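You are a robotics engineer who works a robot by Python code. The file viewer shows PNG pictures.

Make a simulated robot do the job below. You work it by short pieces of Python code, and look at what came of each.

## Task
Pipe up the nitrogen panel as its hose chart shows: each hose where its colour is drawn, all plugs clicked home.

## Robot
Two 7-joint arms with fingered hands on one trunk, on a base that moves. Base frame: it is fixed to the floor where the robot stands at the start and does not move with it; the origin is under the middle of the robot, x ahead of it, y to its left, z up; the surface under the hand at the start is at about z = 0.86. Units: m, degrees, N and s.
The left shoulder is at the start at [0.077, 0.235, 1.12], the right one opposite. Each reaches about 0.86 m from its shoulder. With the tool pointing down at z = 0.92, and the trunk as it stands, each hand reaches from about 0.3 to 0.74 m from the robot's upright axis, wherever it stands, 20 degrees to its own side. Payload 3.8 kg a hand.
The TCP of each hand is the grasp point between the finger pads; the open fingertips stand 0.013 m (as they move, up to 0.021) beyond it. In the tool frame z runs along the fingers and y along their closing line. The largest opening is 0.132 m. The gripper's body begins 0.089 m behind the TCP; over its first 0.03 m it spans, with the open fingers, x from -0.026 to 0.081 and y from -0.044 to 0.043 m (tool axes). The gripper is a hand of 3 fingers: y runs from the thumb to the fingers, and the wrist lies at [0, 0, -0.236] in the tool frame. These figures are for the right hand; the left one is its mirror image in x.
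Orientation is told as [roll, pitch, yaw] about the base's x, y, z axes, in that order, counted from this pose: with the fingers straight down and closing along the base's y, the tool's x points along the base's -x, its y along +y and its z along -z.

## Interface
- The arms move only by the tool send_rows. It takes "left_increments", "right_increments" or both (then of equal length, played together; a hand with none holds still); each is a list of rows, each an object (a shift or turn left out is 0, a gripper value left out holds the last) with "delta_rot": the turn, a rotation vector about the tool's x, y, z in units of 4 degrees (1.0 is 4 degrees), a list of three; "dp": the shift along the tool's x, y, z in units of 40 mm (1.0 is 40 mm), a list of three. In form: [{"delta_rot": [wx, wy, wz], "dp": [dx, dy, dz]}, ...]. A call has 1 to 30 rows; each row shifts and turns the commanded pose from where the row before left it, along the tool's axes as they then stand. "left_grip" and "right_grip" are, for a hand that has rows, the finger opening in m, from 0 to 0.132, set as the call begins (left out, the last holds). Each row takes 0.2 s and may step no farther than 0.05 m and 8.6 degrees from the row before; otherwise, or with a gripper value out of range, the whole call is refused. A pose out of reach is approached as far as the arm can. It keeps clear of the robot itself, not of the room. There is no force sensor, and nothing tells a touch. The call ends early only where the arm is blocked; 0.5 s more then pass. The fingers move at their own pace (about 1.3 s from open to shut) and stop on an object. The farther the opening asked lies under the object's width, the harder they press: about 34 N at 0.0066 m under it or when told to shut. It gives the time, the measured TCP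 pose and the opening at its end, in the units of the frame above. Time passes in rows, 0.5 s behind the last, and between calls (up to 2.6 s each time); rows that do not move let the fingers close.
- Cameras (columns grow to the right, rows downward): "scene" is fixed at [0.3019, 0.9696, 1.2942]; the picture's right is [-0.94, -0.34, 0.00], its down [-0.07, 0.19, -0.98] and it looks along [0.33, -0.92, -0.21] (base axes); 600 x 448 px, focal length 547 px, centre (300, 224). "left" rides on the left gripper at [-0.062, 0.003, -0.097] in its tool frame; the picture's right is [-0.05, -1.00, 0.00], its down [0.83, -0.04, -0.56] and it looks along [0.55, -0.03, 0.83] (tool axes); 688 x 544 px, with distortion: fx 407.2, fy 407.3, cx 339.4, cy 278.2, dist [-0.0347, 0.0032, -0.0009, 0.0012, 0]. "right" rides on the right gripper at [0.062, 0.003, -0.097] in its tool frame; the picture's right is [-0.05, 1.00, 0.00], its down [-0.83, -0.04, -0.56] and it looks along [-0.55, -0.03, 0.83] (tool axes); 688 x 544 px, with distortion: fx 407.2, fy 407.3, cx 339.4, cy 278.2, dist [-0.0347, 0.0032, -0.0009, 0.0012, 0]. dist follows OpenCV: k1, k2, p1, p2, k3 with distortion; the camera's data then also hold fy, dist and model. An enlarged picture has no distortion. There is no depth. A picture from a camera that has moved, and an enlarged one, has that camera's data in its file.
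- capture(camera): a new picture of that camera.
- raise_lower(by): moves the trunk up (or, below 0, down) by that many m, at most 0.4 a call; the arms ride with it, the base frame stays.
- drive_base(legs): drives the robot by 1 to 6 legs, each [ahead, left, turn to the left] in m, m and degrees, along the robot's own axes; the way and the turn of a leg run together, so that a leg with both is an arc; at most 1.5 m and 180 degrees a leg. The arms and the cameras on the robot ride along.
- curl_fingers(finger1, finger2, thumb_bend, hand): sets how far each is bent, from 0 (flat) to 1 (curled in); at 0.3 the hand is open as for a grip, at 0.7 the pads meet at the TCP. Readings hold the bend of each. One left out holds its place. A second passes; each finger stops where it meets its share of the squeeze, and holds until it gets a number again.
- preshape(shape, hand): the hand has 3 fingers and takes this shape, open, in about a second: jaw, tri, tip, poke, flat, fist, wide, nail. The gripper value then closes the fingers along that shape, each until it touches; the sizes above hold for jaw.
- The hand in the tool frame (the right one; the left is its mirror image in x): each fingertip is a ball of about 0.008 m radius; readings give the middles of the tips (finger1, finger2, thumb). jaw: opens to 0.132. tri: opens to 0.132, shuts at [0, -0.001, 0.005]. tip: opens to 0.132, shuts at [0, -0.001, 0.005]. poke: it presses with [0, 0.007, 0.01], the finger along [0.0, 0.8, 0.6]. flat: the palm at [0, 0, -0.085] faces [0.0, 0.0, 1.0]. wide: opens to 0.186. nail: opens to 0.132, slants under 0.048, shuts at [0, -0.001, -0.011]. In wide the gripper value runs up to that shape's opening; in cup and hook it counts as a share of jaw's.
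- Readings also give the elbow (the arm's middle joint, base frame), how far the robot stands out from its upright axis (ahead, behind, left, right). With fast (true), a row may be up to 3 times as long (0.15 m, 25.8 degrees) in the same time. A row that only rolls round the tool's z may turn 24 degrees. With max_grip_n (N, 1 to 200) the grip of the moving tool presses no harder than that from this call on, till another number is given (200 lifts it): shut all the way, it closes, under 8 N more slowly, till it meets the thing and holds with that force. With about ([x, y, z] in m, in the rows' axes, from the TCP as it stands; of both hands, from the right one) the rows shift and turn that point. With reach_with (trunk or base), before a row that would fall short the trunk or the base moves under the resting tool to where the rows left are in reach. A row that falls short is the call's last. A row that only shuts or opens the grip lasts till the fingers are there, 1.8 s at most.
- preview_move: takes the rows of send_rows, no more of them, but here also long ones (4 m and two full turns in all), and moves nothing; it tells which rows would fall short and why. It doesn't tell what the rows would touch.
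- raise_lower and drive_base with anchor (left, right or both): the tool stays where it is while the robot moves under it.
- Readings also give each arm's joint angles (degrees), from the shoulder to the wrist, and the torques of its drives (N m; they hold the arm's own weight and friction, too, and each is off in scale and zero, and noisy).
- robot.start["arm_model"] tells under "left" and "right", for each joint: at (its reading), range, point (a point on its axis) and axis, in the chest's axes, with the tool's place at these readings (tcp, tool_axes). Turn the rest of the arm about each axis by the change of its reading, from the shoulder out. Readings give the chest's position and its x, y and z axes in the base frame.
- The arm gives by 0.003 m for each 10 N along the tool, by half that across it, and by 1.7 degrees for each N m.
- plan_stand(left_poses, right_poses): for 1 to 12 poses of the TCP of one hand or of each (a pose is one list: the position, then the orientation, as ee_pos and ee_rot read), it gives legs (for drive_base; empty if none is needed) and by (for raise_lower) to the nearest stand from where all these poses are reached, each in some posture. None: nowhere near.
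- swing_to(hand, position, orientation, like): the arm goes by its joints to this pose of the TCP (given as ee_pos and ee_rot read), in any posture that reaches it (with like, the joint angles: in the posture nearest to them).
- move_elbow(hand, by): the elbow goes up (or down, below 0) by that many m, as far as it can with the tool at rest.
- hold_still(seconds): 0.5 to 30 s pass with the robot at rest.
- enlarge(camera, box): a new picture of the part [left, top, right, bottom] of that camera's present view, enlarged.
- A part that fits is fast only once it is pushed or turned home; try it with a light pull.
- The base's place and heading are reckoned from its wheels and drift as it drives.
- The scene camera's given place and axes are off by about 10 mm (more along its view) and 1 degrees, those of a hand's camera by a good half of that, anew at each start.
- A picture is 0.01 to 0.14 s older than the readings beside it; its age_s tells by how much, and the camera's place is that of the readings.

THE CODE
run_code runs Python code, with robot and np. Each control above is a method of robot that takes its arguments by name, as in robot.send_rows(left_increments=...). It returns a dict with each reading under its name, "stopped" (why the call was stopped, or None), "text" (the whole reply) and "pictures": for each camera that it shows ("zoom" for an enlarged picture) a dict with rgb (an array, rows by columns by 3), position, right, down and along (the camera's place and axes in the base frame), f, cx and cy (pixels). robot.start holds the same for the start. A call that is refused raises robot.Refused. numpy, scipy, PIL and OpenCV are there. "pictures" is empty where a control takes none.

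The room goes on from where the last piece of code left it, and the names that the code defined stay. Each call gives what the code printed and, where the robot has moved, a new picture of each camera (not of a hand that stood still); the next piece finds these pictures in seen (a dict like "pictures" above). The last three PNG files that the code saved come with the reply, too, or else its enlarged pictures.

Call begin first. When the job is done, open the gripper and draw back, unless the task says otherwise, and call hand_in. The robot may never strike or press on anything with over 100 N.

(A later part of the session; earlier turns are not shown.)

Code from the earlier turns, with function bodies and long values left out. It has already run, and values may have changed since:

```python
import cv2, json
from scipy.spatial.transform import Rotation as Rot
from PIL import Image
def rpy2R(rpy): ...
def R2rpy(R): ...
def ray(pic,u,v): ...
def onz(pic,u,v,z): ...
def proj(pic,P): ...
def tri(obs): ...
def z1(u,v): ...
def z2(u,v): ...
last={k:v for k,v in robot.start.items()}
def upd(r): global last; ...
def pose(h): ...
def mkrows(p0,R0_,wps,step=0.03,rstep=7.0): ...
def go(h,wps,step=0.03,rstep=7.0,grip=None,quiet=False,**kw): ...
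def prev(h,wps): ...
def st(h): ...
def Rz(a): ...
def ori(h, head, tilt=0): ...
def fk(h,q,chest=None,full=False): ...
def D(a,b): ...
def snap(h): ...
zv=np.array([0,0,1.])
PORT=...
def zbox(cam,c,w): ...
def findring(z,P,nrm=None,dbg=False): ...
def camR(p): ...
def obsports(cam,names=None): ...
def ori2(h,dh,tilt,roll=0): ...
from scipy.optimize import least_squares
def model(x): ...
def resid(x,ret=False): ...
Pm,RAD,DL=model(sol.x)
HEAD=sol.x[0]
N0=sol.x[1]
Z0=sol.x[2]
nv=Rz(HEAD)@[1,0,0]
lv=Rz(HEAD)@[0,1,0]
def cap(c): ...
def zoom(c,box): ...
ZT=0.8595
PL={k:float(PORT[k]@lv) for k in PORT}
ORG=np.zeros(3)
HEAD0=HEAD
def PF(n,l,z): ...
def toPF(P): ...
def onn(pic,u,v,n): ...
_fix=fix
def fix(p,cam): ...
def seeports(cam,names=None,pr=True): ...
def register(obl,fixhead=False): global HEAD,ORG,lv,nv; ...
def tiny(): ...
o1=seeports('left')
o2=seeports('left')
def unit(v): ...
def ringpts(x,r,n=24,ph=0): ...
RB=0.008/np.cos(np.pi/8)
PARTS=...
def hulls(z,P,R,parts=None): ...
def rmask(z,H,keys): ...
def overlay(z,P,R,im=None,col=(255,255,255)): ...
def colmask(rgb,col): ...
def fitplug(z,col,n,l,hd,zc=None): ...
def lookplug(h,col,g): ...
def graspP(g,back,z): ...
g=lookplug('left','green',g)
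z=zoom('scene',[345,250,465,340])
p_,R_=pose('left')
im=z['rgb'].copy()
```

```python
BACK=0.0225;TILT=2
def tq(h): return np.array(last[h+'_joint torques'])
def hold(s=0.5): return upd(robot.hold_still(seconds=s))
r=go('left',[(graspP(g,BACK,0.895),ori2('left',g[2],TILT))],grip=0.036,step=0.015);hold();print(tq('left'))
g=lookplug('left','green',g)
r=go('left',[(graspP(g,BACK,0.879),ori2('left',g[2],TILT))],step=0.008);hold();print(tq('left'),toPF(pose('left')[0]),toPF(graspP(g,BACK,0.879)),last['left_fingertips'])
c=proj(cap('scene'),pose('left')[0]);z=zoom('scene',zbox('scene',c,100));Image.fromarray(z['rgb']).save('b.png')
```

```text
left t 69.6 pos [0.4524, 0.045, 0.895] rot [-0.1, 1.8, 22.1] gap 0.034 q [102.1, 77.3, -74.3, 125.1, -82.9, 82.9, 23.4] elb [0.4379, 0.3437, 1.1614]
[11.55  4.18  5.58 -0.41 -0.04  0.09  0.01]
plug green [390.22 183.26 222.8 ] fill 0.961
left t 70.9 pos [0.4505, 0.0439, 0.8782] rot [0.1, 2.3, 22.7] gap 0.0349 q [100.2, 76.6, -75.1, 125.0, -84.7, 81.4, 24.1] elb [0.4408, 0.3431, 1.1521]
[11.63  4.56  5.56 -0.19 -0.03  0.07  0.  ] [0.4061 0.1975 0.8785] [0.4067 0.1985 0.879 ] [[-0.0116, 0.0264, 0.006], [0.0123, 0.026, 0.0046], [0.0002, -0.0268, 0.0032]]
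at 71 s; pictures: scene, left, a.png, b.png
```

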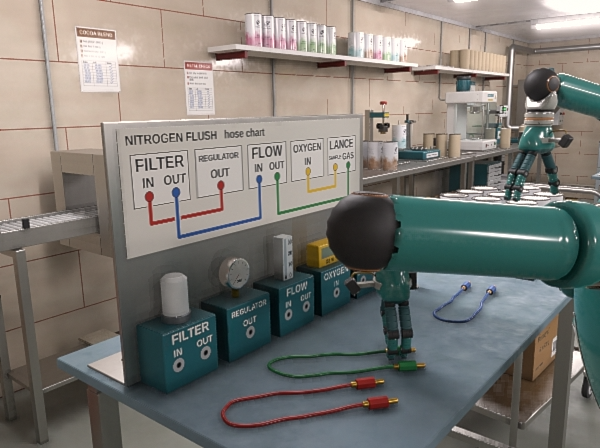

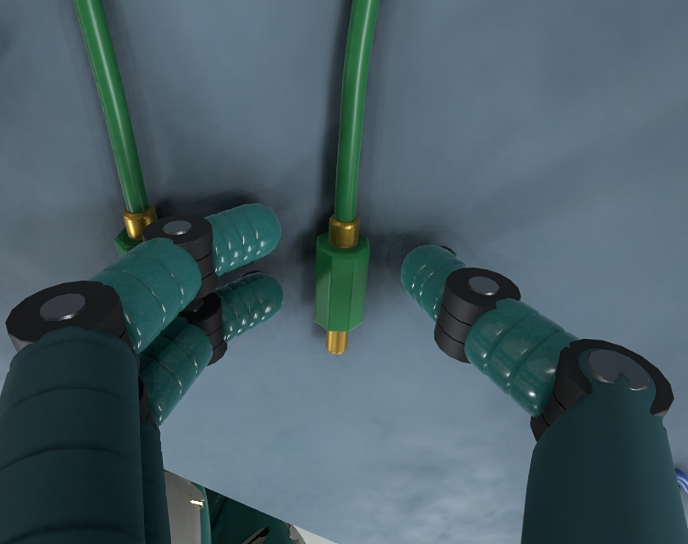

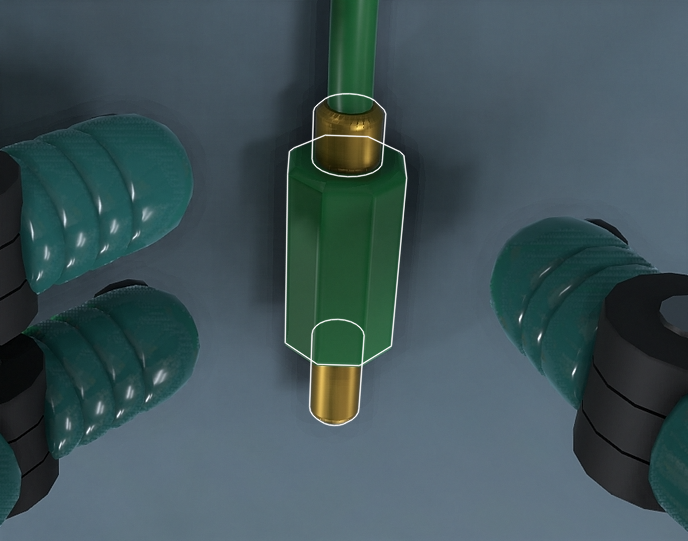

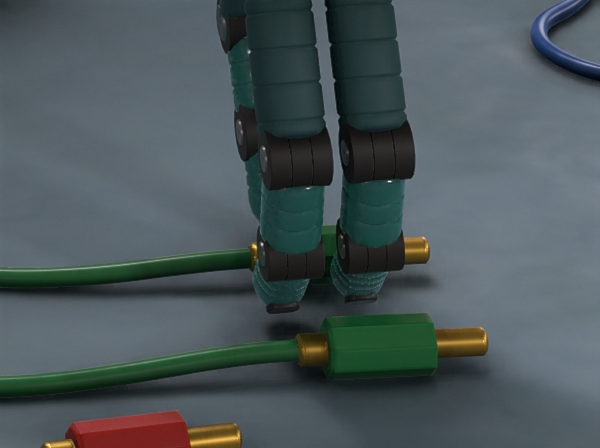

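```python
def rel(h,d,step=0.01,rot=None,**kw):
    p,R=pose(h); d=np.array(d,float)
    R1=R if rot is None else Rot.from_rotvec(np.radians(rot[0]*nv+rot[1]*lv+rot[2]*zv)).as_matrix()@R
    return go(h,[(p+d[0]*nv+d[1]*lv+d[2]*zv,R1)],step=step,**kw)
def scz(P,w=100,name='b.png'):
    c=proj(cap('scene'),P);z=zoom('scene',zbox('scene',c,w))
    if name: Image.fromarray(z['rgb']).save(name)
    return z
rel('left',[0,0,-0.004],step=0.002);hold();print(tq('left'))
z=scz(pose('left')[0],name='a.png')
upd(robot.send_rows(left_increments=[{}],left_grip=0.0,max_grip_n=20));hold();st('left');print(tq('left'),last['left_fingertips'],last['left_bend'])
z=scz(pose('left')[0]);zh=zoom('left',[230,190,450,364]);Image.fromarray(zh['rgb']).save('c.png')
```

```text
left t 72.2 pos [0.4508, 0.0443, 0.8757] rot [0.0, 2.2, 22.8] gap 0.0349 q [99.9, 76.4, -75.2, 125.0, -85.2, 81.1, 24.2] elb [0.4393, 0.3426, 1.1495]
[10.48  4.5   5.39  0.25 -0.06 -0.03 -0.02]
left t 74.7 pos [0.4505, 0.0437, 0.876] rot [0.1, 2.3, 22.6] gap 0.0094 q [99.8, 76.4, -75.3, 125.0, -85.3, 81.1, 24.1] elb [0.4393, 0.3426, 1.1495]
[10.56  4.33  5.15 -0.11  0.08  0.11  0.  ] [[-0.012, 0.0115, 0.0045], [0.0118, 0.0146, 0.0057], [0.0002, -0.012, 0.004]] [0.68, 0.66, 0.67]
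at 75 s; pictures: scene, left, a.png, b.png, c.png
```

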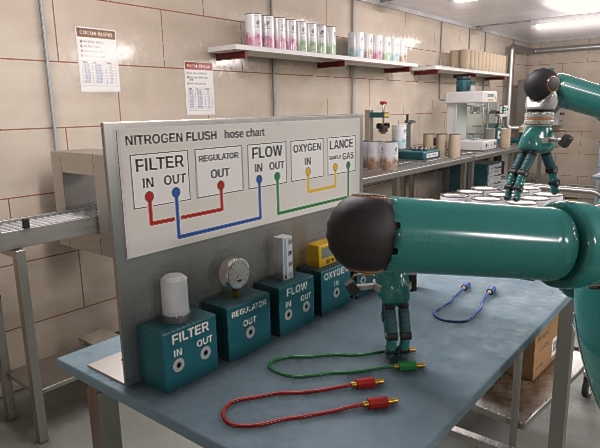

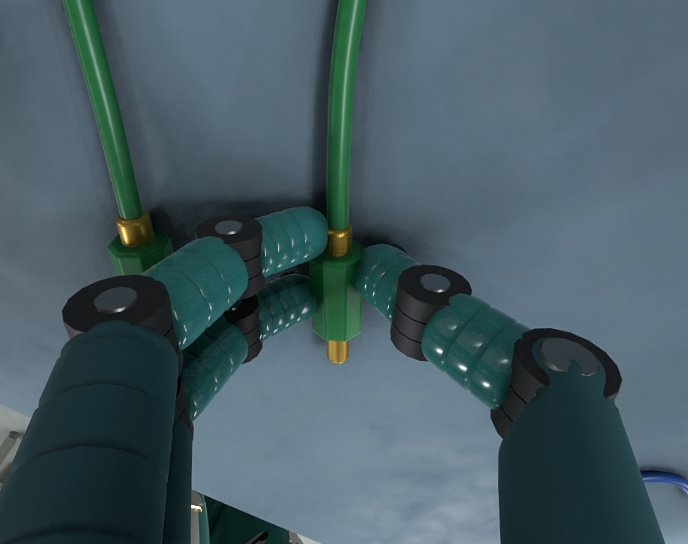

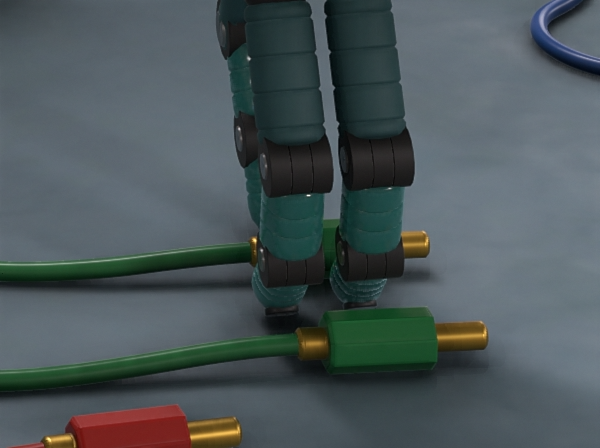

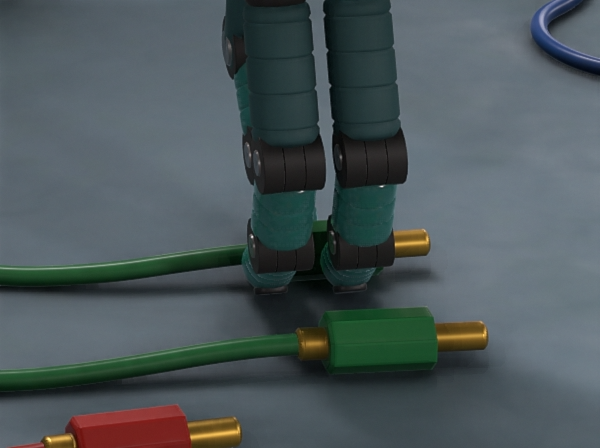

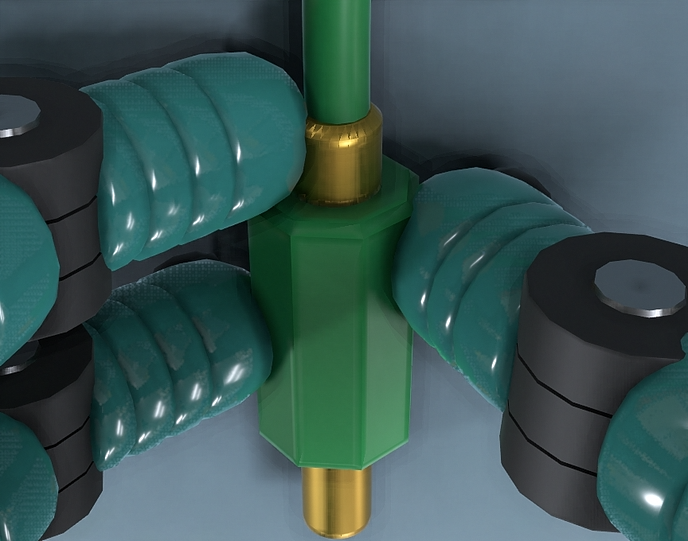

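```python
MOUNT={'left':[],'right':[]}
def sdist(hull,pts):
    a=hull.astype(float);b=np.roll(a,-1,0);e=b-a;L=np.linalg.norm(e,axis=1);k=L>1e-3;a,e,L=a[k],e[k],L[k]
    nr=np.c_[e[:,1],-e[:,0]]/L[:,None]
    if ((a.mean(0)-a[0])@nr[0])>0: nr=-nr
    return (((pts[:,None,:]-a[None])*nr[None]).sum(2)).max(1)
def bpts(m):
    m=cv2.morphologyEx(m.astype(np.uint8),cv2.MORPH_OPEN,np.ones((3,3),np.uint8))
    m=cv2.morphologyEx(m,cv2.MORPH_CLOSE,np.ones((5,5),np.uint8))
    cs,_=cv2.findContours(m,cv2.RETR_EXTERNAL,cv2.CHAIN_APPROX_NONE)
    cs=[c[:,0] for c in cs if len(c)>20]
    if not cs: return np.zeros((0,2))
    P=np.vstack(cs);H,W=m.shape
    return P[(P[:,0]>1)&(P[:,1]>1)&(P[:,0]<W-2)&(P[:,1]<H-2)].astype(float)
def fitheld(zs,col,P0,Rp0,show=True,prior=1.0):
    # P0 body-front centre, Rp0 plug axes (x = nose)
    data=[]
    for z in zs:
        c,br=colmask(z['rgb'],col);fg=c|br
        pts=bpts(fg)[::2]
        pb=np.zeros((0,2))
        if col!='yellow':
            pb=bpts(c);nb=cv2.dilate(br.astype(np.uint8),np.ones((7,7),np.uint8))
            pb=pb[nb[pb[:,1].astype(int),pb[:,0].astype(int)]>0][::2]
        data.append((z,pts,pb,z['f']/((P0-z['position'])@z['along'])/1000))
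    def PR(x): return P0+Rp0@x[:3]/1000,Rp0@Rot.from_rotvec(np.radians(x[3:6])).as_matrix()
    def rs(x,sel=None):
        out=[]
        for i,(z,pts,pb,sc_) in enumerate(data):
            H=hulls(z,*PR(x))
            d=np.min([sdist(H[k],pts) for k in H],0)+0.5
            db=np.min([np.abs(sdist(H[k],pb)+0.5) for k in H],0) if len(pb) else np.zeros(0)
            out.append(np.r_[d,db]/sc_)
        return np.concatenate(out)
    x=np.zeros(6)
    for fs in (2.0,0.8,0.3,0.12):
        r0=rs(x);sel=np.abs(r0)<fs*4
        s=least_squares(lambda x:np.r_[rs(x)[sel],x[:3]*0.02*prior,x[3]*0.02,x[4:]*0.01*prior],x,loss='cauchy',f_scale=fs,diff_step=None,jac=lambda x:njac(lambda x:np.r_[rs(x)[sel],x[:3]*0.02*prior,x[3]*0.02,x[4:]*0.01*prior],x),max_nfev=25);x=s.x
    r0=rs(x);print('held fit',x.round(2),'inliers',int((np.abs(r0)<0.25).sum()),'/',len(r0))
    P,R=PR(x)
    if show:
        ims=[overlay(z,P,R) for z in zs];h=min(i.shape[0] for i in ims)
        Image.fromarray(np.hstack([cv2.resize(i,(int(i.shape[1]*544/i.shape[0]),544)) for i in ims])).save('a.png')
    return P,R
def njac(f,x,e=0.03):
    f0=f(x);return np.array([(f(x+e*v)-f0)/e for v in np.eye(len(x))]).T
def plugR(h,R):
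    s=1 if h=='left' else -1
    x=s*R[:,0];z=-R[:,2];return np.c_[x,np.cross(z,x),z]
def handzoom(h): return zoom(h,[220,200,460,390])
rel('left',[0,0,0.035],step=0.008);hold()
p_,R_=pose('left');Rp=plugR('left',R_)@Rot.from_euler('y',2,degrees=True).as_matrix();P0=p_+Rp@[BACK,0,-0.008]
zh=handzoom('left');zs=scz(P0,name=None)
P,Rp=fitheld([zh,zs],'green',P0,Rp)
print('in tool',R_.T@(P-p_),R_.T@Rp[:,0],'world',toPF(P),Rp[:,0],last['left_finger_gap'])
```

```text
left t 76.1 pos [0.4515, 0.0438, 0.9109] rot [0.0, 2.3, 22.6] gap 0.0093 q [103.0, 77.6, -72.5, 124.7, -80.6, 84.6, 23.6] elb [0.4368, 0.3435, 1.164]
held fit [ 1.34  0.59 -0.1   3.5  -2.24  3.49] inliers 323 / 1298
in tool [ 0.0235 -0.0006  0.0089] [ 0.9982 -0.0596 -0.006 ] world [0.3901 0.1812 0.9025] [-0.897  -0.4399  0.0426] 0.0093
at 77 s; pictures: scene, left, a.png
```

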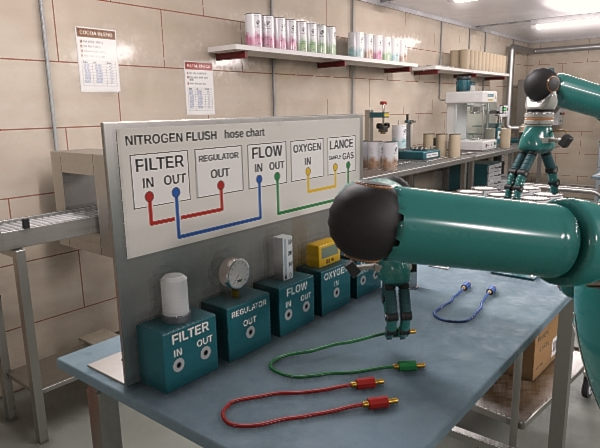

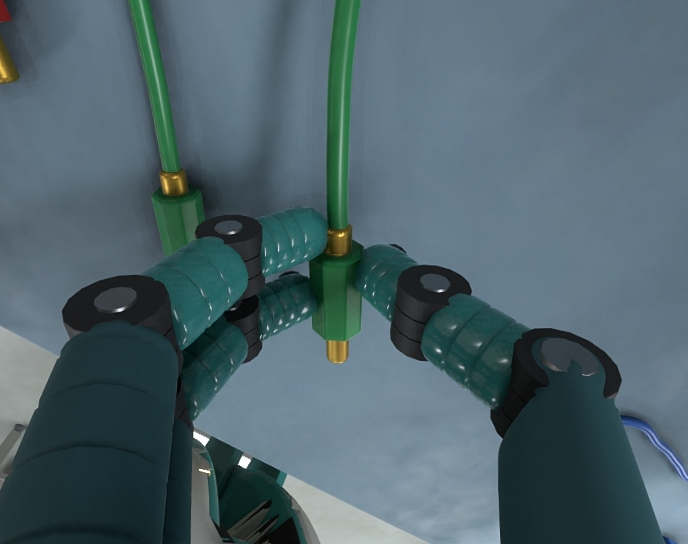

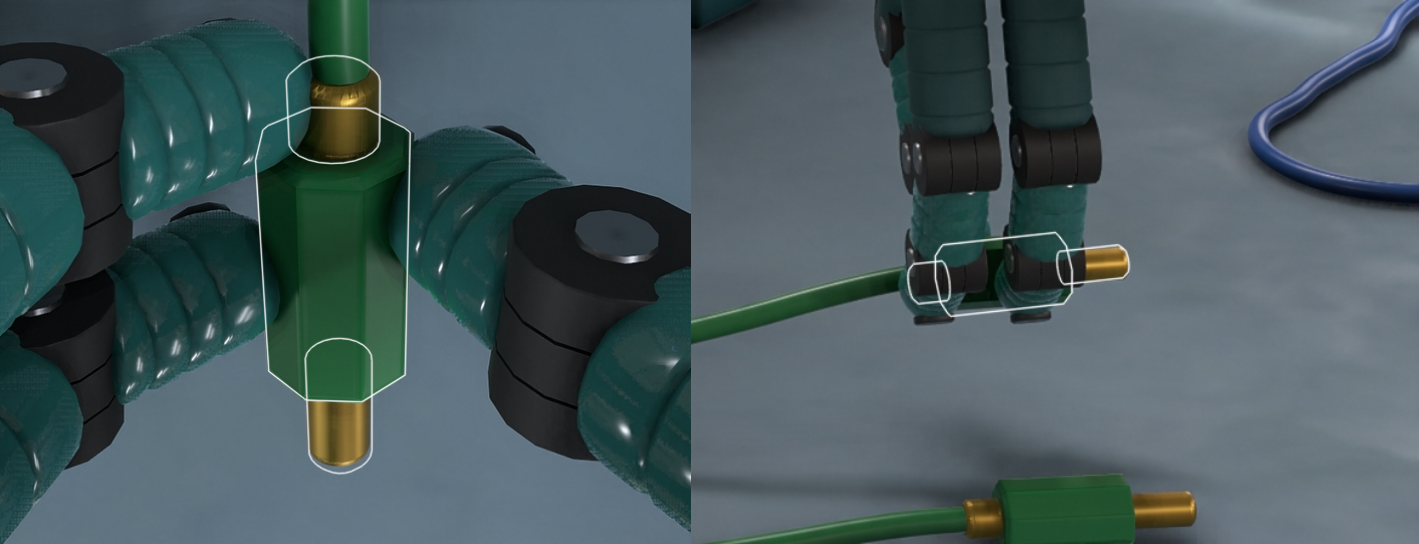

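```python
hp=R_.T@(P-p_);hR=R_.T@Rp
def insR(h,hR,roll=0,pitch=0,yaw=0):
    # tool orientation that points the held plug along the port axis
    R=ori2(h,0,0);a=R@hR[:,0];ax=np.cross(a,nv);ang=np.arcsin(np.linalg.norm(ax))
    R=Rot.from_rotvec(unit(ax)*ang).as_matrix()@R
    return Rot.from_rotvec(np.radians(yaw*zv-pitch*lv)).as_matrix()@Rot.from_rotvec(np.radians(roll)*nv).as_matrix()@R
def insP(k,gap,R,hp): return PORT[k]-(gap+0.016)*nv-R@hp
Ri=insR('left',hR,pitch=1)
r=go('left',[(PF(0.42,0.20,0.95),ori2('left',235,0)),(PF(0.47,0.19,0.95),ori2('left',300,0)),(PF(0.53,0.18,0.94),Ri),(insP('WO',0.025,Ri,hp),Ri)],step=0.015,rstep=5)
hold();tiny()
```

```text
left t 83.6 pos [0.5848, -0.0228, 0.9067] rot [-0.3, 0.6, 156.1] gap 0.0093 q [110.5, 61.0, -82.8, 90.2, -81.7, 83.6, 139.4] elb [0.4654, 0.2558, 1.1688]
at 84 s; pictures: scene, left, a.png
```

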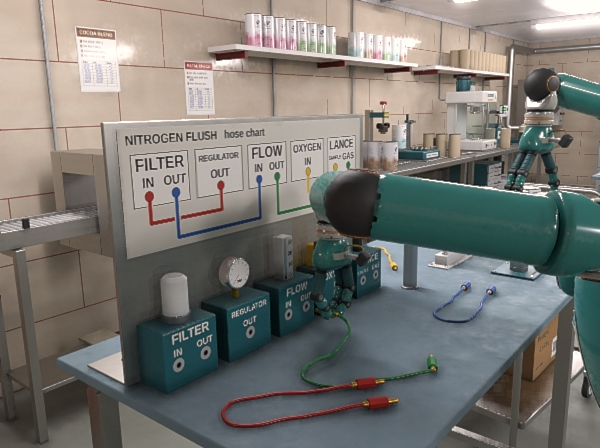

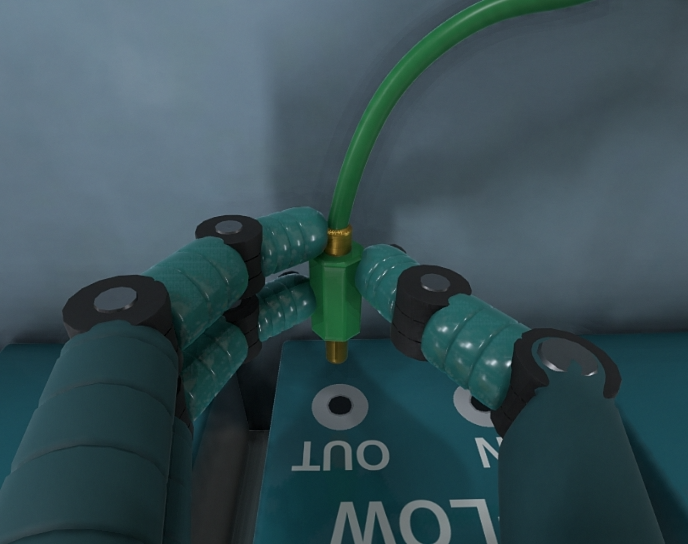

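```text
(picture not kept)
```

```python
def shiftcam(z,d):
    q=dict(z);q['position']=z['position']+d;return q
def camoff(cam,k,usesize=False):
    o=seeports(cam,[k]) 
    if k not in o and cam=='scene':
        o=seeports(cam)
        if not o: return None
        k=min(o,key=lambda j:abs(PL[j]-PL[k]))
    if k not in o: return None
    f=o[k]
    X=f['X'] if usesize else f['o']+f['d']*((PORT[k]-f['o'])@f['d'])
    return PORT[k]-X
def measure(h,k,col,hp,hR,scene=True,offs=None):
    p_,R_=pose(h);P0=p_+R_@hp;Rp=R_@hR
    dh=camoff(h,k,True)
    if dh is None: dh=np.zeros(3);print('no ring in hand view')
    zs=[shiftcam(zoom(h,[230,215,450,389]),dh)]
    if scene:
        ds=camoff('scene',k)
        zs.append(shiftcam(scz(P0,name=None),ds))
    P,Rp=fitheld(zs,col,P0+dh,Rp)
    tip=P+0.016*Rp[:,0];a=Rp[:,0]
    e=toPF(tip)-toPF(PORT[k])
    print('tip-port mm (n,l,z)',(e*1000).round(2),'yaw',np.degrees(a@lv).round(1),'pitch',np.degrees(a@zv).round(1),'dh',(dh*1000).round(1))
    print('in tool',R_.T@(P-dh-p_),R_.T@a)
    return e,a,R_.T@(P-dh-p_),R_.T@Rp
e,a,hp2,hR2=measure('left','WO','green',hp,hR)
```

```text
left WO size-based err mm [-1.  -1.1 -0.3] on face [ 0.  -1.1 -1.1]
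scene WO size-based err mm [-5.3  5.7  3.3] on face [ 0.  -1.   0.1]
held fit [-1.04 -1.42 -0.38 -0.36  2.84 -1.57] inliers 326 / 1048
tip-port mm (n,l,z) [-24.67  -0.95  -1.65] yaw -1.4 pitch -1.8 dh [1.3 0.7 0.3]
in tool [0.0226 0.0009 0.0094] [ 0.9984 -0.0351  0.045 ]
at 84 s; pictures: a.png
```

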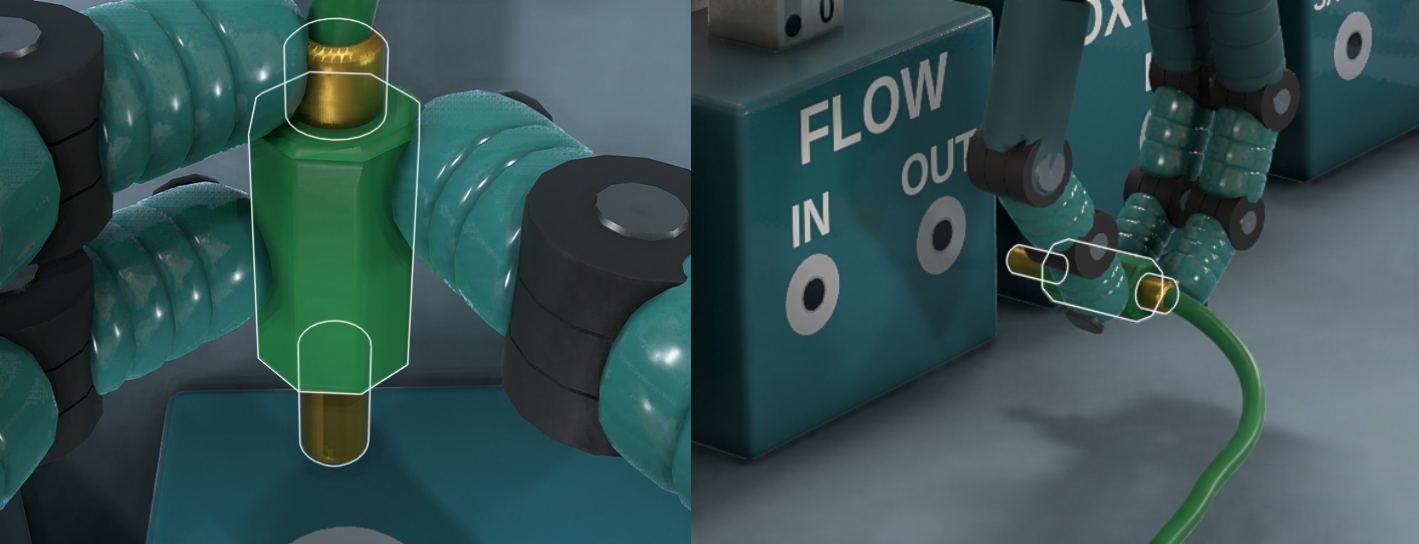

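```python
from scipy.ndimage import map_coordinates as mc
findring0=findring
def findring(z,P):
    im=cv2.GaussianBlur(z['rgb'],(0,0),1.0).astype(float);o=z['position'];C=P.copy();rad=RAD
    ts=np.linspace(0,2*np.pi,120,endpoint=False);dirs=np.cos(ts)[:,None]*lv+np.sin(ts)[:,None]*zv
    for it,w in enumerate((0.0055,0.003,0.002)):
        s=np.linspace(rad-w,rad+w,81);pts=[]
        XY=proj(z,(C+s[None,:,None]*dirs[:,None,:]).reshape(-1,3))-0.5
        ch=np.stack([mc(im[...,c],[XY[:,1],XY[:,0]],order=1,mode='nearest') for c in range(3)],-1).reshape(120,81,3)
        m=max(3,int(0.0007/(s[1]-s[0])))
        for i in range(120):
            pr=ch[i,:,0];d=pr[:-2*m]-pr[2*m:];k=int(np.argmax(d))+m
            a,b=ch[i,k-m],ch[i,k+m]
            if a[0]-b[0]<15: continue
            if not(a[0]>0.68*a[1] and a[0]<1.2*a[2] and b[0]<0.7*b[1] and b[2]>0.85*b[1]): continue
            seg=pr[k-m:k+m+1];th=(a[0]+b[0])/2;j=np.where(seg<th)[0][0];f=(seg[j-1]-th)/(seg[j-1]-seg[j])
            rr=s[k-m+j-1]+f*(s[1]-s[0]);pts.append(rr*np.array([np.cos(ts[i]),np.sin(ts[i])]))
        if len(pts)<30: return None
        pts=np.array(pts)
        sl=least_squares(lambda x:np.r_[np.linalg.norm(pts*1000-x[:2],axis=1)-x[2],(x[2]-RAD*1000)*0.5],[0,0,RAD*1000],loss='cauchy',f_scale=0.3 if it==0 else 0.08)
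        C=C+(sl.x[0]*lv+sl.x[1]*zv)/1000;rad=sl.x[2]/1000
    inl=np.abs(sl.fun[:-1])<0.2
    if inl.sum()<40: return None
    return {'C':C,'rad':rad,'res':sl.fun[:-1][inl].std()/1000,'ang':rad/np.linalg.norm(C-o),'n':int(inl.sum())}
def correct(h,e,a,hp,hR,gap,pitch=0.0,step=0.005):
    p_,R_=pose(h);tipT=hp+0.016*hR[:,0]
    tgt=unit(nv+np.radians(pitch)*zv);ax=np.cross(a,tgt);R1=Rot.from_rotvec(ax).as_matrix()@R_
    d=(-gap-e[0])*nv-e[1]*lv-e[2]*zv
    return go(h,[(p_+R_@tipT+d-R1@tipT,R1)],step=step,rstep=2)
hp,hR=hp2,hR2
correct('left',e,a,hp,hR,0.006);hold()
e,a,hp2,hR2=measure('left','WO','green',hp,hR)
```

```text
left t 85.2 pos [0.6017, -0.0294, 0.9067] rot [-0.3, 2.3, 157.7] gap 0.0093 q [110.7, 59.4, -82.7, 86.6, -82.8, 83.0, 139.1] elb [0.4702, 0.2439, 1.1666]
left WO size-based err mm [-0.9 -0.4 -0.3] on face [ 0.  -0.4 -1.1]
scene WO size-based err mm [-3.8  3.8  2.3] on face [-0. -1.  0.]
held fit [ 0.53  0.05  1.47  1.23 -0.11  0.22] inliers 327 / 1148
tip-port mm (n,l,z) [-5.88 -0.91  0.72] yaw 0.2 pitch -0.1 dh [1.  0.1 0.3]
in tool [0.0232 0.0009 0.008 ] [ 0.9983 -0.0388  0.0428]
at 86 s; pictures: scene, left, a.png
```

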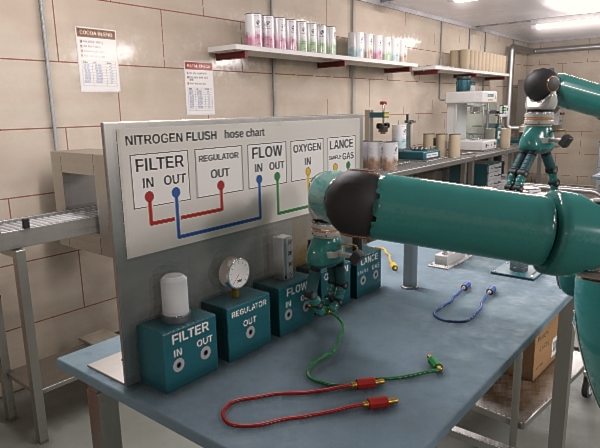

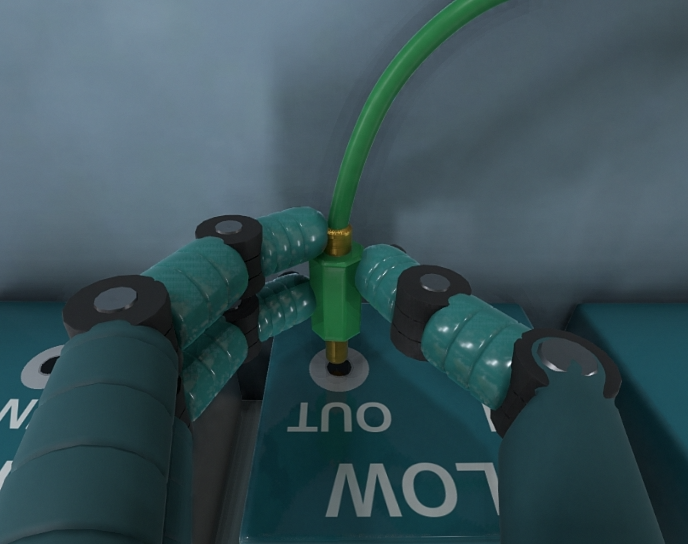

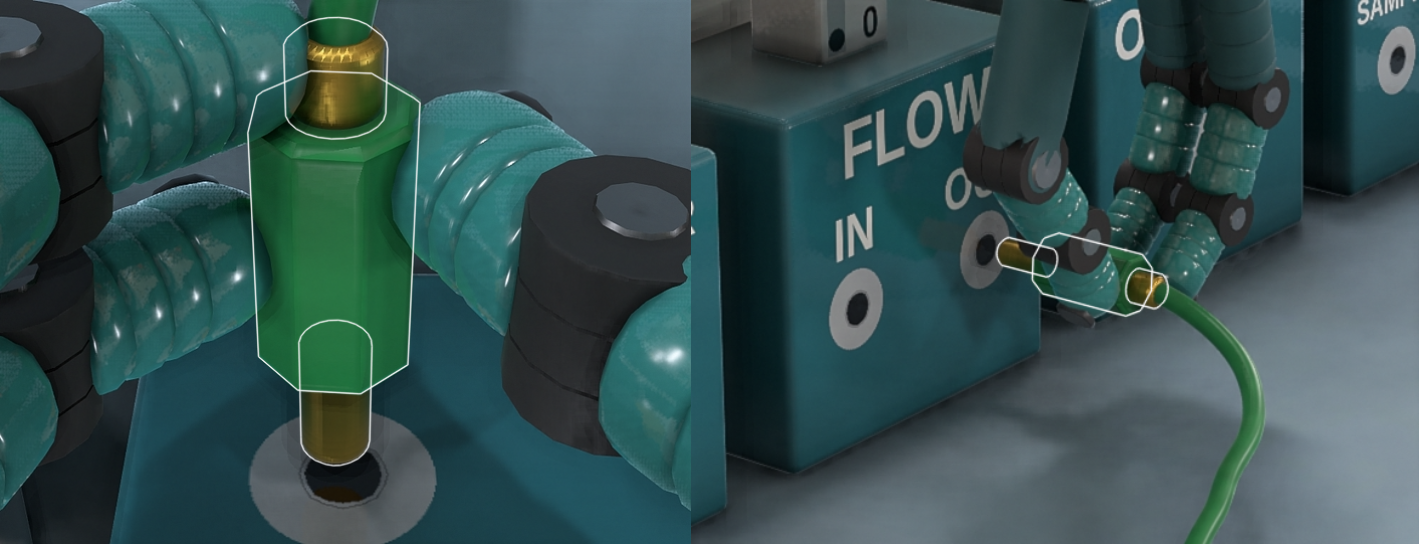

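```python
def jac(h):
    q=np.array(last[h+'_joint angles']);P,R=fk(h,q);J=[]
    for i in range(7):
        q2=q.copy();q2[i]+=0.1;P2,R2=fk(h,q2);J.append(np.r_[P2-P,Rot.from_matrix(R2@R.T).as_rotvec()]/np.radians(0.1))
    return np.array(J).T
def force(h,t0):
    J=jac(h)[:3];w=np.array([1,1,1,1,2.5,2.5,2.5])
    F=np.linalg.lstsq(J.T*w[:,None],(tq(h)-t0)*w,rcond=None)[0]
    return np.array([F@nv,F@lv,F[2]]).round(1)
correct('left',e,a,hp,hR,0.002);hold();t0=tq('left')
e,a,hp2,hR2=measure('left','WO','green',hp,hR)
rel('left',[0.003,-e[1],-e[2]],step=0.002,quiet=True);print(toPF(pose('left')[0]),force('left',t0))
rel('left',[0.003,0,0],step=0.002,quiet=True);hold();print(toPF(pose('left')[0]),force('left',t0))
def look2(h,k):
    zh=zoom(h,[230,215,450,389]);zs=scz(PORT[k]-0.02*nv,name=None)
    Image.fromarray(np.hstack([zh['rgb'],cv2.resize(zs['rgb'],(728,zh['rgb'].shape[0]))])).save('b.png')
look2('left','WO')
```

```text
left t 86.5 pos [0.6049, -0.0285, 0.9069] rot [-0.3, 2.3, 157.6] gap 0.0093 q [110.6, 59.1, -82.8, 85.8, -82.9, 83.0, 138.4] elb [0.47, 0.2456, 1.1674]
left WO size-based err mm [-0.7  0.4  0.9] on face [0.  0.4 0.2]
scene WO size-based err mm [-5.5  5.9  3.4] on face [ 0.  -1.   0.1]
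held fit [ 1.28  0.41  1.5   0.88 -1.24  0.76] inliers 319 / 1129
tip-port mm (n,l,z) [-2.34  0.65 -0.06] yaw 0.7 pitch 1.0 dh [ 0.5 -0.6 -0.9]
in tool [0.0239 0.0005 0.0079] [ 0.9986 -0.0471  0.0226]
[0.5806 0.1823 0.9064] [ 0.4 -0.1 -0.3]
[0.5819 0.1809 0.9061] [ 1.8 -0.4  0.3]
at 89 s; pictures: scene, left, a.png, b.png
```

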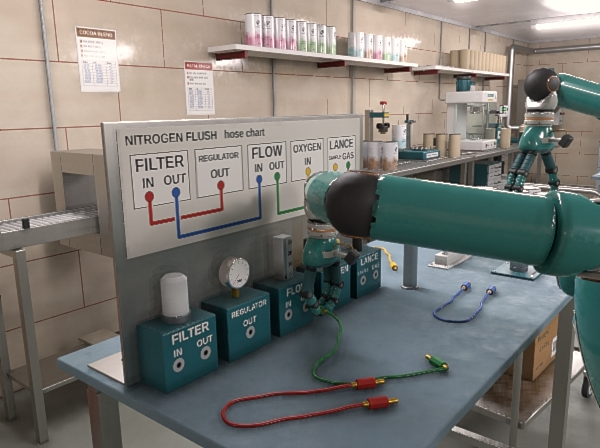

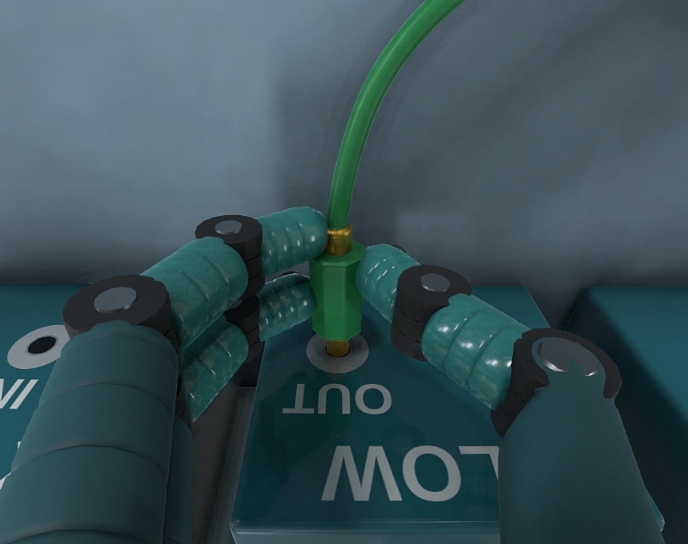

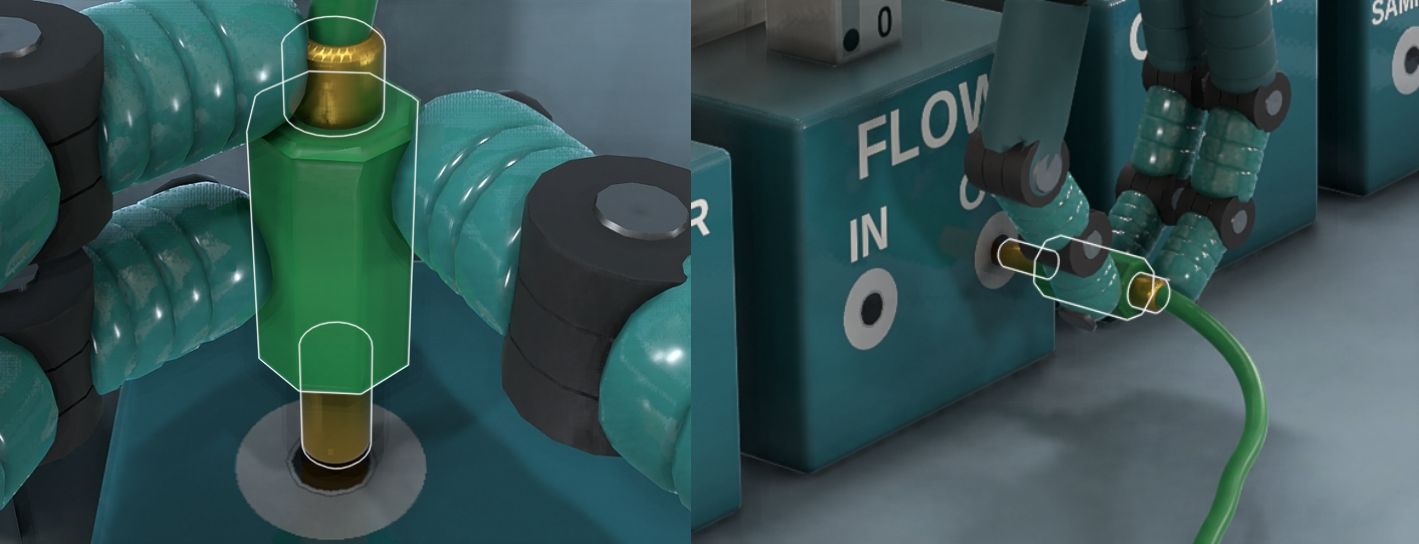

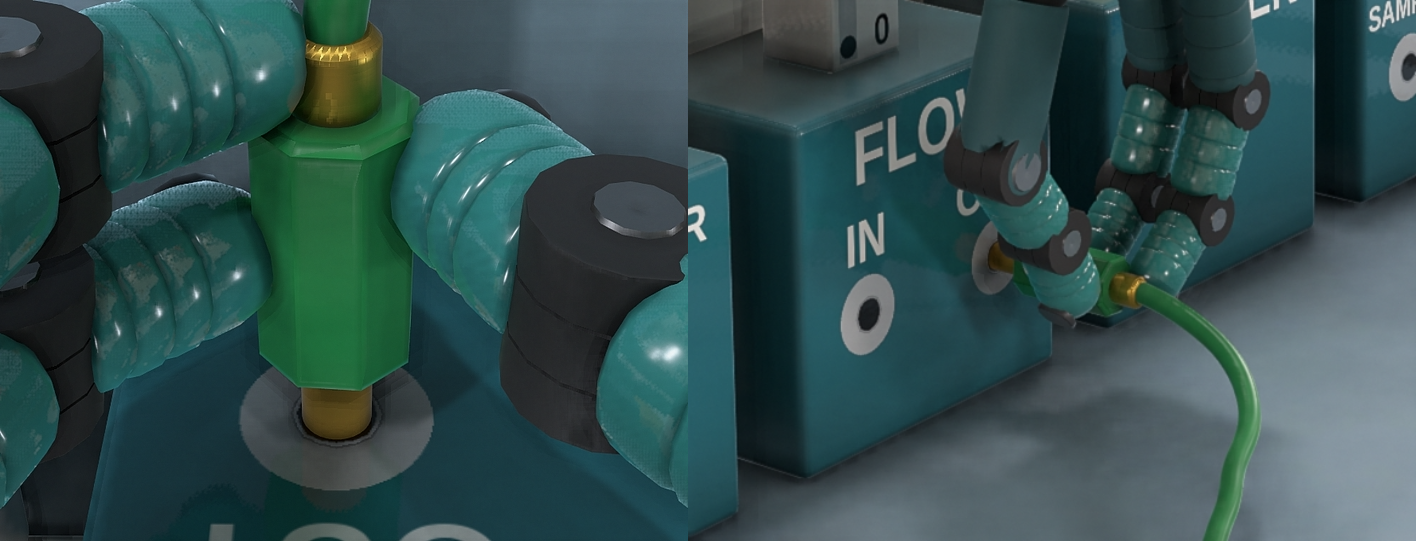

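```python
def camn(h): return toPF(cap(h)['position'])
def push(h,steps,t0,lim=25):
    for d in steps:
        rel(h,[d,0,0],step=0.002,quiet=True);F=force(h,t0)
        print(d,toPF(pose(h)[0]),camn(h),F,last[h+'_finger_gap'])
        if abs(F[0])>lim: break
push('left',[0.002]*6,t0,12)
look2('left','WO')
```

```text
0.002 [0.5849 0.1822 0.9061] [0.5136 0.1808 1.0025] [ 3.8 -0.1  0.2] 0.0094
0.002 [0.5872 0.1816 0.9075] [0.5149 0.1809 1.003 ] [ 3.8 -0.3  0.1] 0.0094
0.002 [0.5878 0.1819 0.9064] [0.5172 0.1817 1.003 ] [ 3.4 -0.2 -0.1] 0.0094
0.002 [0.5896 0.1821 0.9073] [0.518  0.1813 1.002 ] [ 6.3 -0.2  0.1] 0.0094
0.002 [0.5898 0.1817 0.9066] [0.5194 0.1813 1.0037] [ 8.9 -0.2  0.1] 0.0094
0.002 [0.591  0.1826 0.9056] [0.5196 0.1811 1.003 ] [10.9 -0.  -0.7] 0.0094
at 92 s; pictures: scene, left, b.png
```

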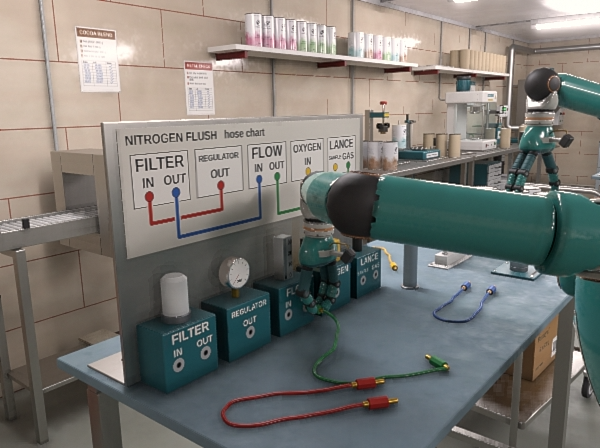

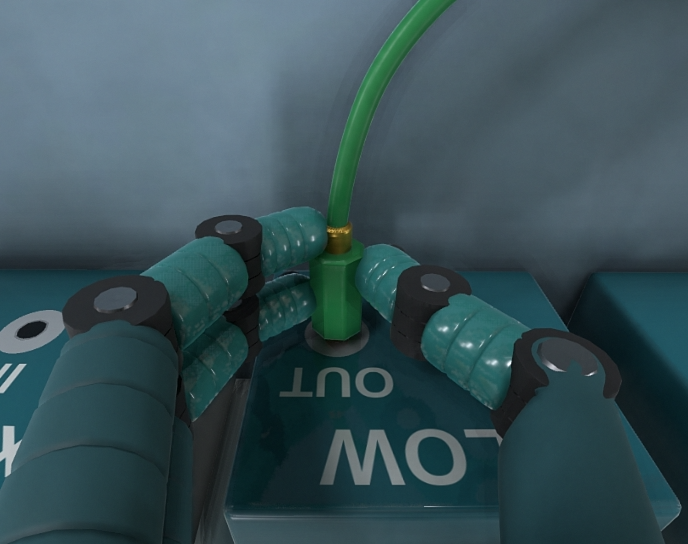

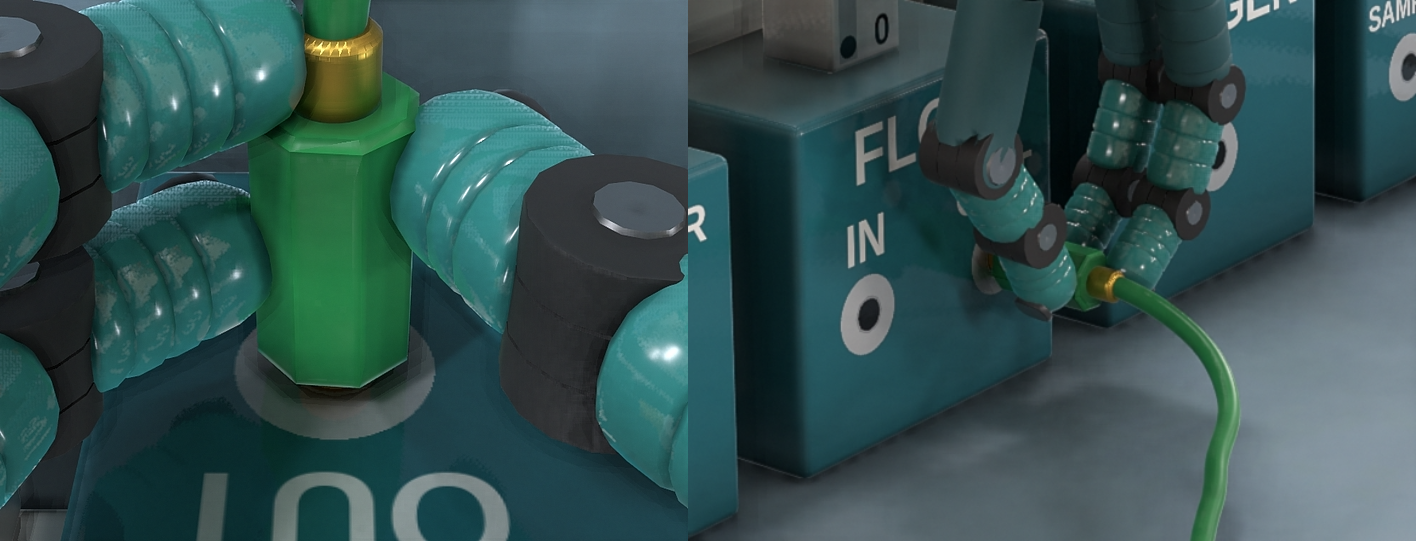

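```python
push('left',[0.0015]*4,t0,22)
look2('left','WO')
```

```text
0.0015 [0.5906 0.1826 0.9063] [0.5211 0.1811 1.0037] [12.1 -0.1 -0.2] 0.0094
0.0015 [0.5941 0.1818 0.9067] [0.5252 0.1811 1.0022] [10.6 -0.1 -1.6] 0.0094
0.0015 [0.5944 0.1823 0.9062] [0.5256 0.1811 1.0026] [11.6 -0.3 -2.3] 0.0094
0.0015 [0.5947 0.1823 0.9065] [0.5254 0.1815 1.0031] [13.8 -0.6 -0.4] 0.0094
at 94 s; pictures: scene, left, b.png
```

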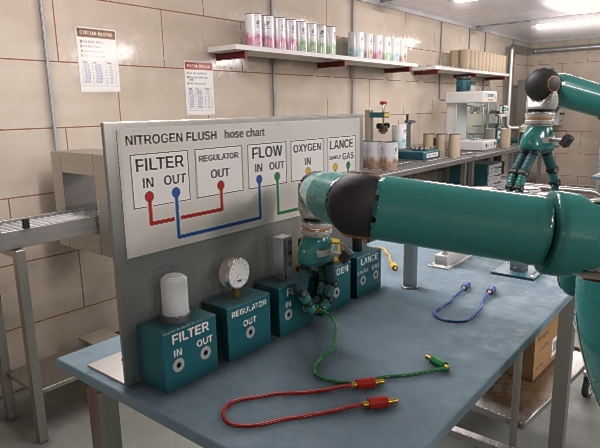

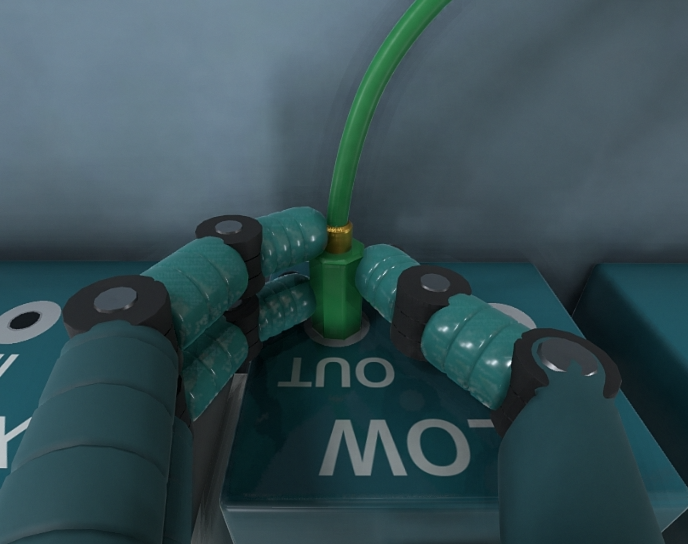

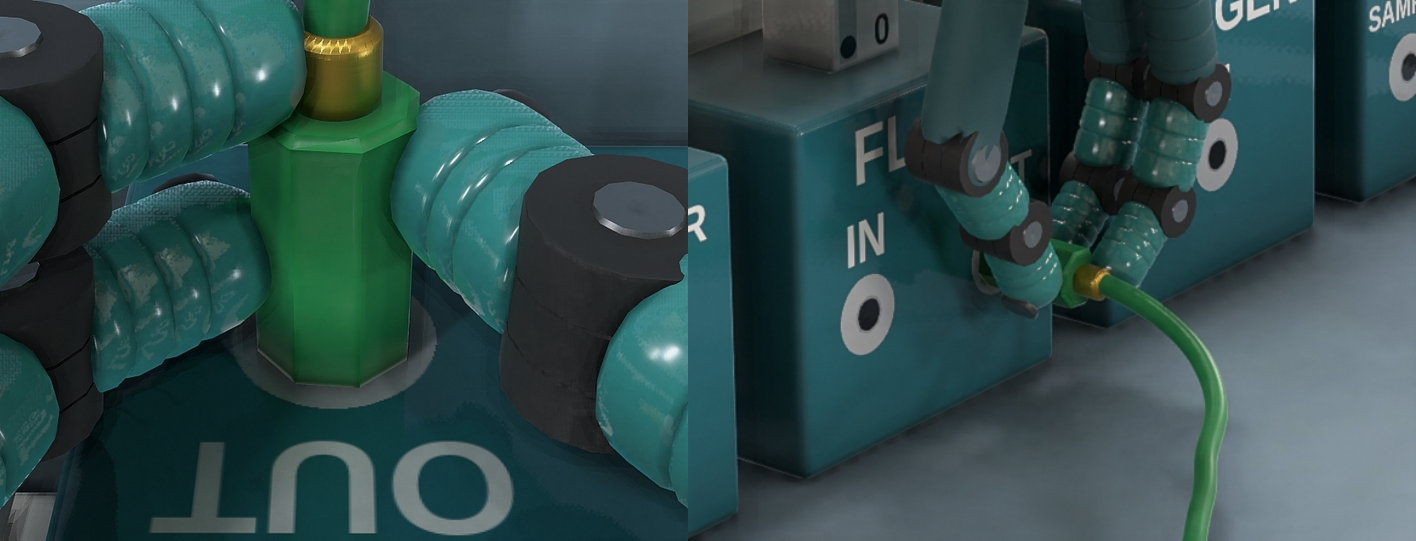

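```python
push('left',[0.0015],t0,22)
for i in range(8):
    rel('left',[-0.0015,0,0],step=0.002,quiet=True);F=force('left',t0);print(toPF(pose('left')[0]),camn('left'),F)
    if F[0]<-3.5: break
look2('left','WO')
```

```text
0.0015 [0.5948 0.1824 0.9065] [0.5257 0.1816 1.0032] [16.3 -0.1 -2.6] 0.0094
[0.5947 0.1825 0.9065] [0.5255 0.1818 1.0032] [15.1  1.3 -2.1]
[0.5945 0.1825 0.9066] [0.5248 0.1813 1.0036] [10.   0.7 -1.1]
[0.5944 0.1826 0.9066] [0.5245 0.1813 1.0036] [6.8 1.1 0.5]
[0.5942 0.1826 0.9067] [0.525  0.1815 1.0032] [4.2 0.3 1.1]
[0.5949 0.183  0.9059] [0.5245 0.1809 1.002 ] [-1.2 -0.7  1.4]
[0.5947 0.1829 0.9059] [0.5243 0.1811 1.002 ] [-3.3 -0.1  0.6]
[0.5946 0.1828 0.9059] [0.5241 0.1809 1.0019] [-5.2 -0.9  0.9]
at 98 s; pictures: scene, b.png
```

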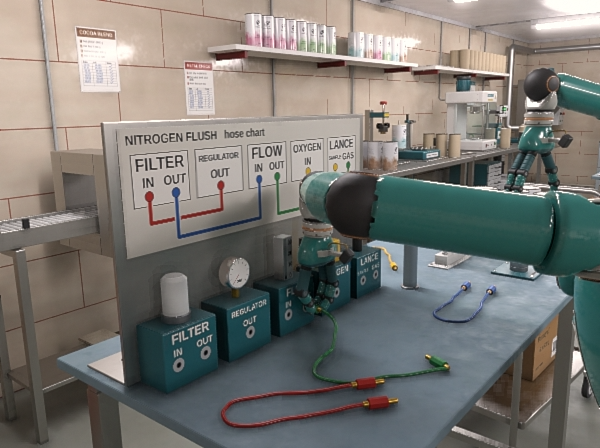

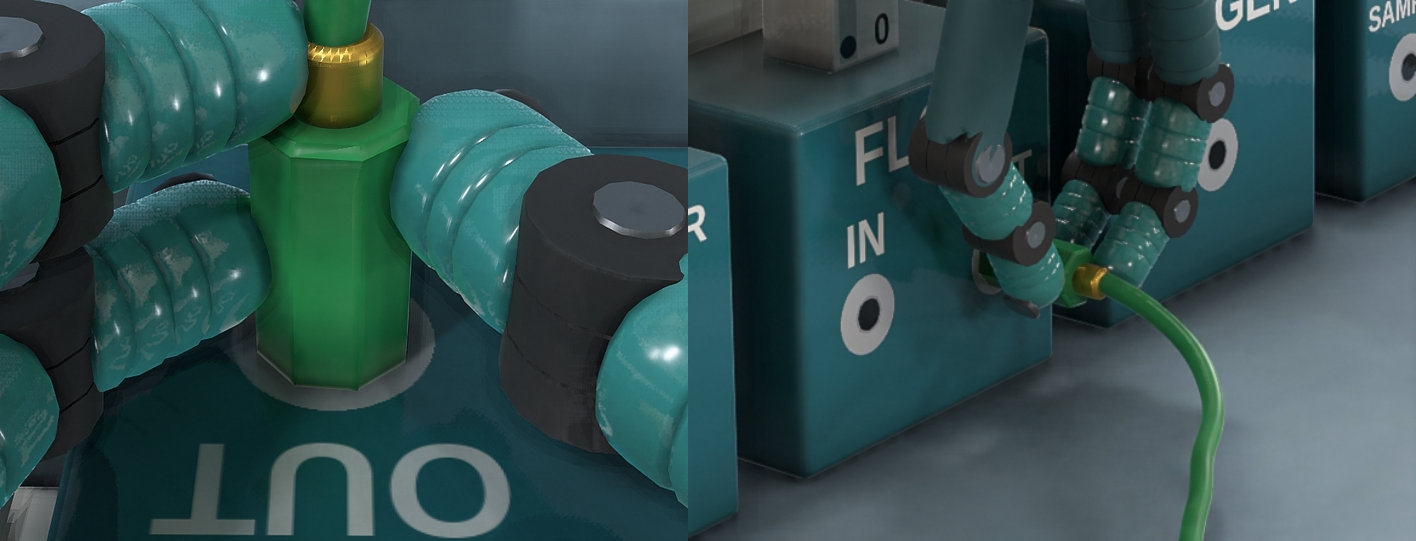

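```python
def release(h,op=0.032):
    upd(robot.send_rows(**{h+'_increments':[{}],h+'_grip':op}))
    p,R=pose(h);up=-R[:,2]
    go(h,[(p-0.004*nv+0.012*up,R),(p-0.02*nv+0.045*up,R)],step=0.008);hold()
rel('left',[0.0028,0,0],step=0.002,quiet=True);print(force('left',t0))
release('left')
zh=zoom('left',[200,120,480,341]);zs=scz(PORT['WO']-0.02*nv,name=None)
Pq,Rq=fitheld([shiftcam(zh,camoff('left','WO',True) if camoff('left','WO',True) is not None else 0),shiftcam(zs,camoff('scene','WO'))],'green',PORT['WO'],Rz(HEAD))
print(toPF(Pq)-toPF(PORT['WO']))
r=go('left',[(PF(0.46,0.19,1.0),ori2('left',-40,0)),(PF(0.38,0.20,0.99),ori2('left',-90,0))],grip=0.06)
```

```text
[-1.1 -0.6 -1.6]
left t 101.2 pos [0.6017, -0.03, 0.9499] rot [0.1, 2.7, 157.5] gap 0.0317 q [114.0, 60.5, -80.4, 86.1, -80.6, 87.3, 138.3] elb [0.4662, 0.246, 1.1864]
left WO size-based err mm [-1.8  0.1  0.6] on face [ 0.   0.1 -1.7]
left WO size-based err mm [-1.8  0.1  0.6] on face [ 0.   0.1 -1.7]
scene WO size-based err mm [-3.2  3.2  2. ] on face [ 0.  -0.9  0.1]
held fit [-0.22  0.08  0.95  4.85 -1.94  0.37] inliers 290 / 944
[-0.0002  0.0001  0.0009]
left t 105.0 pos [0.4257, 0.0576, 0.9921] rot [0.0, -0.2, 69.8] gap 0.0595 q [111.0, 81.2, -67.2, 128.4, -70.8, 92.4, 74.0] elb [0.4202, 0.3542, 1.2078]
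at 105 s; pictures: scene, left, a.png
```

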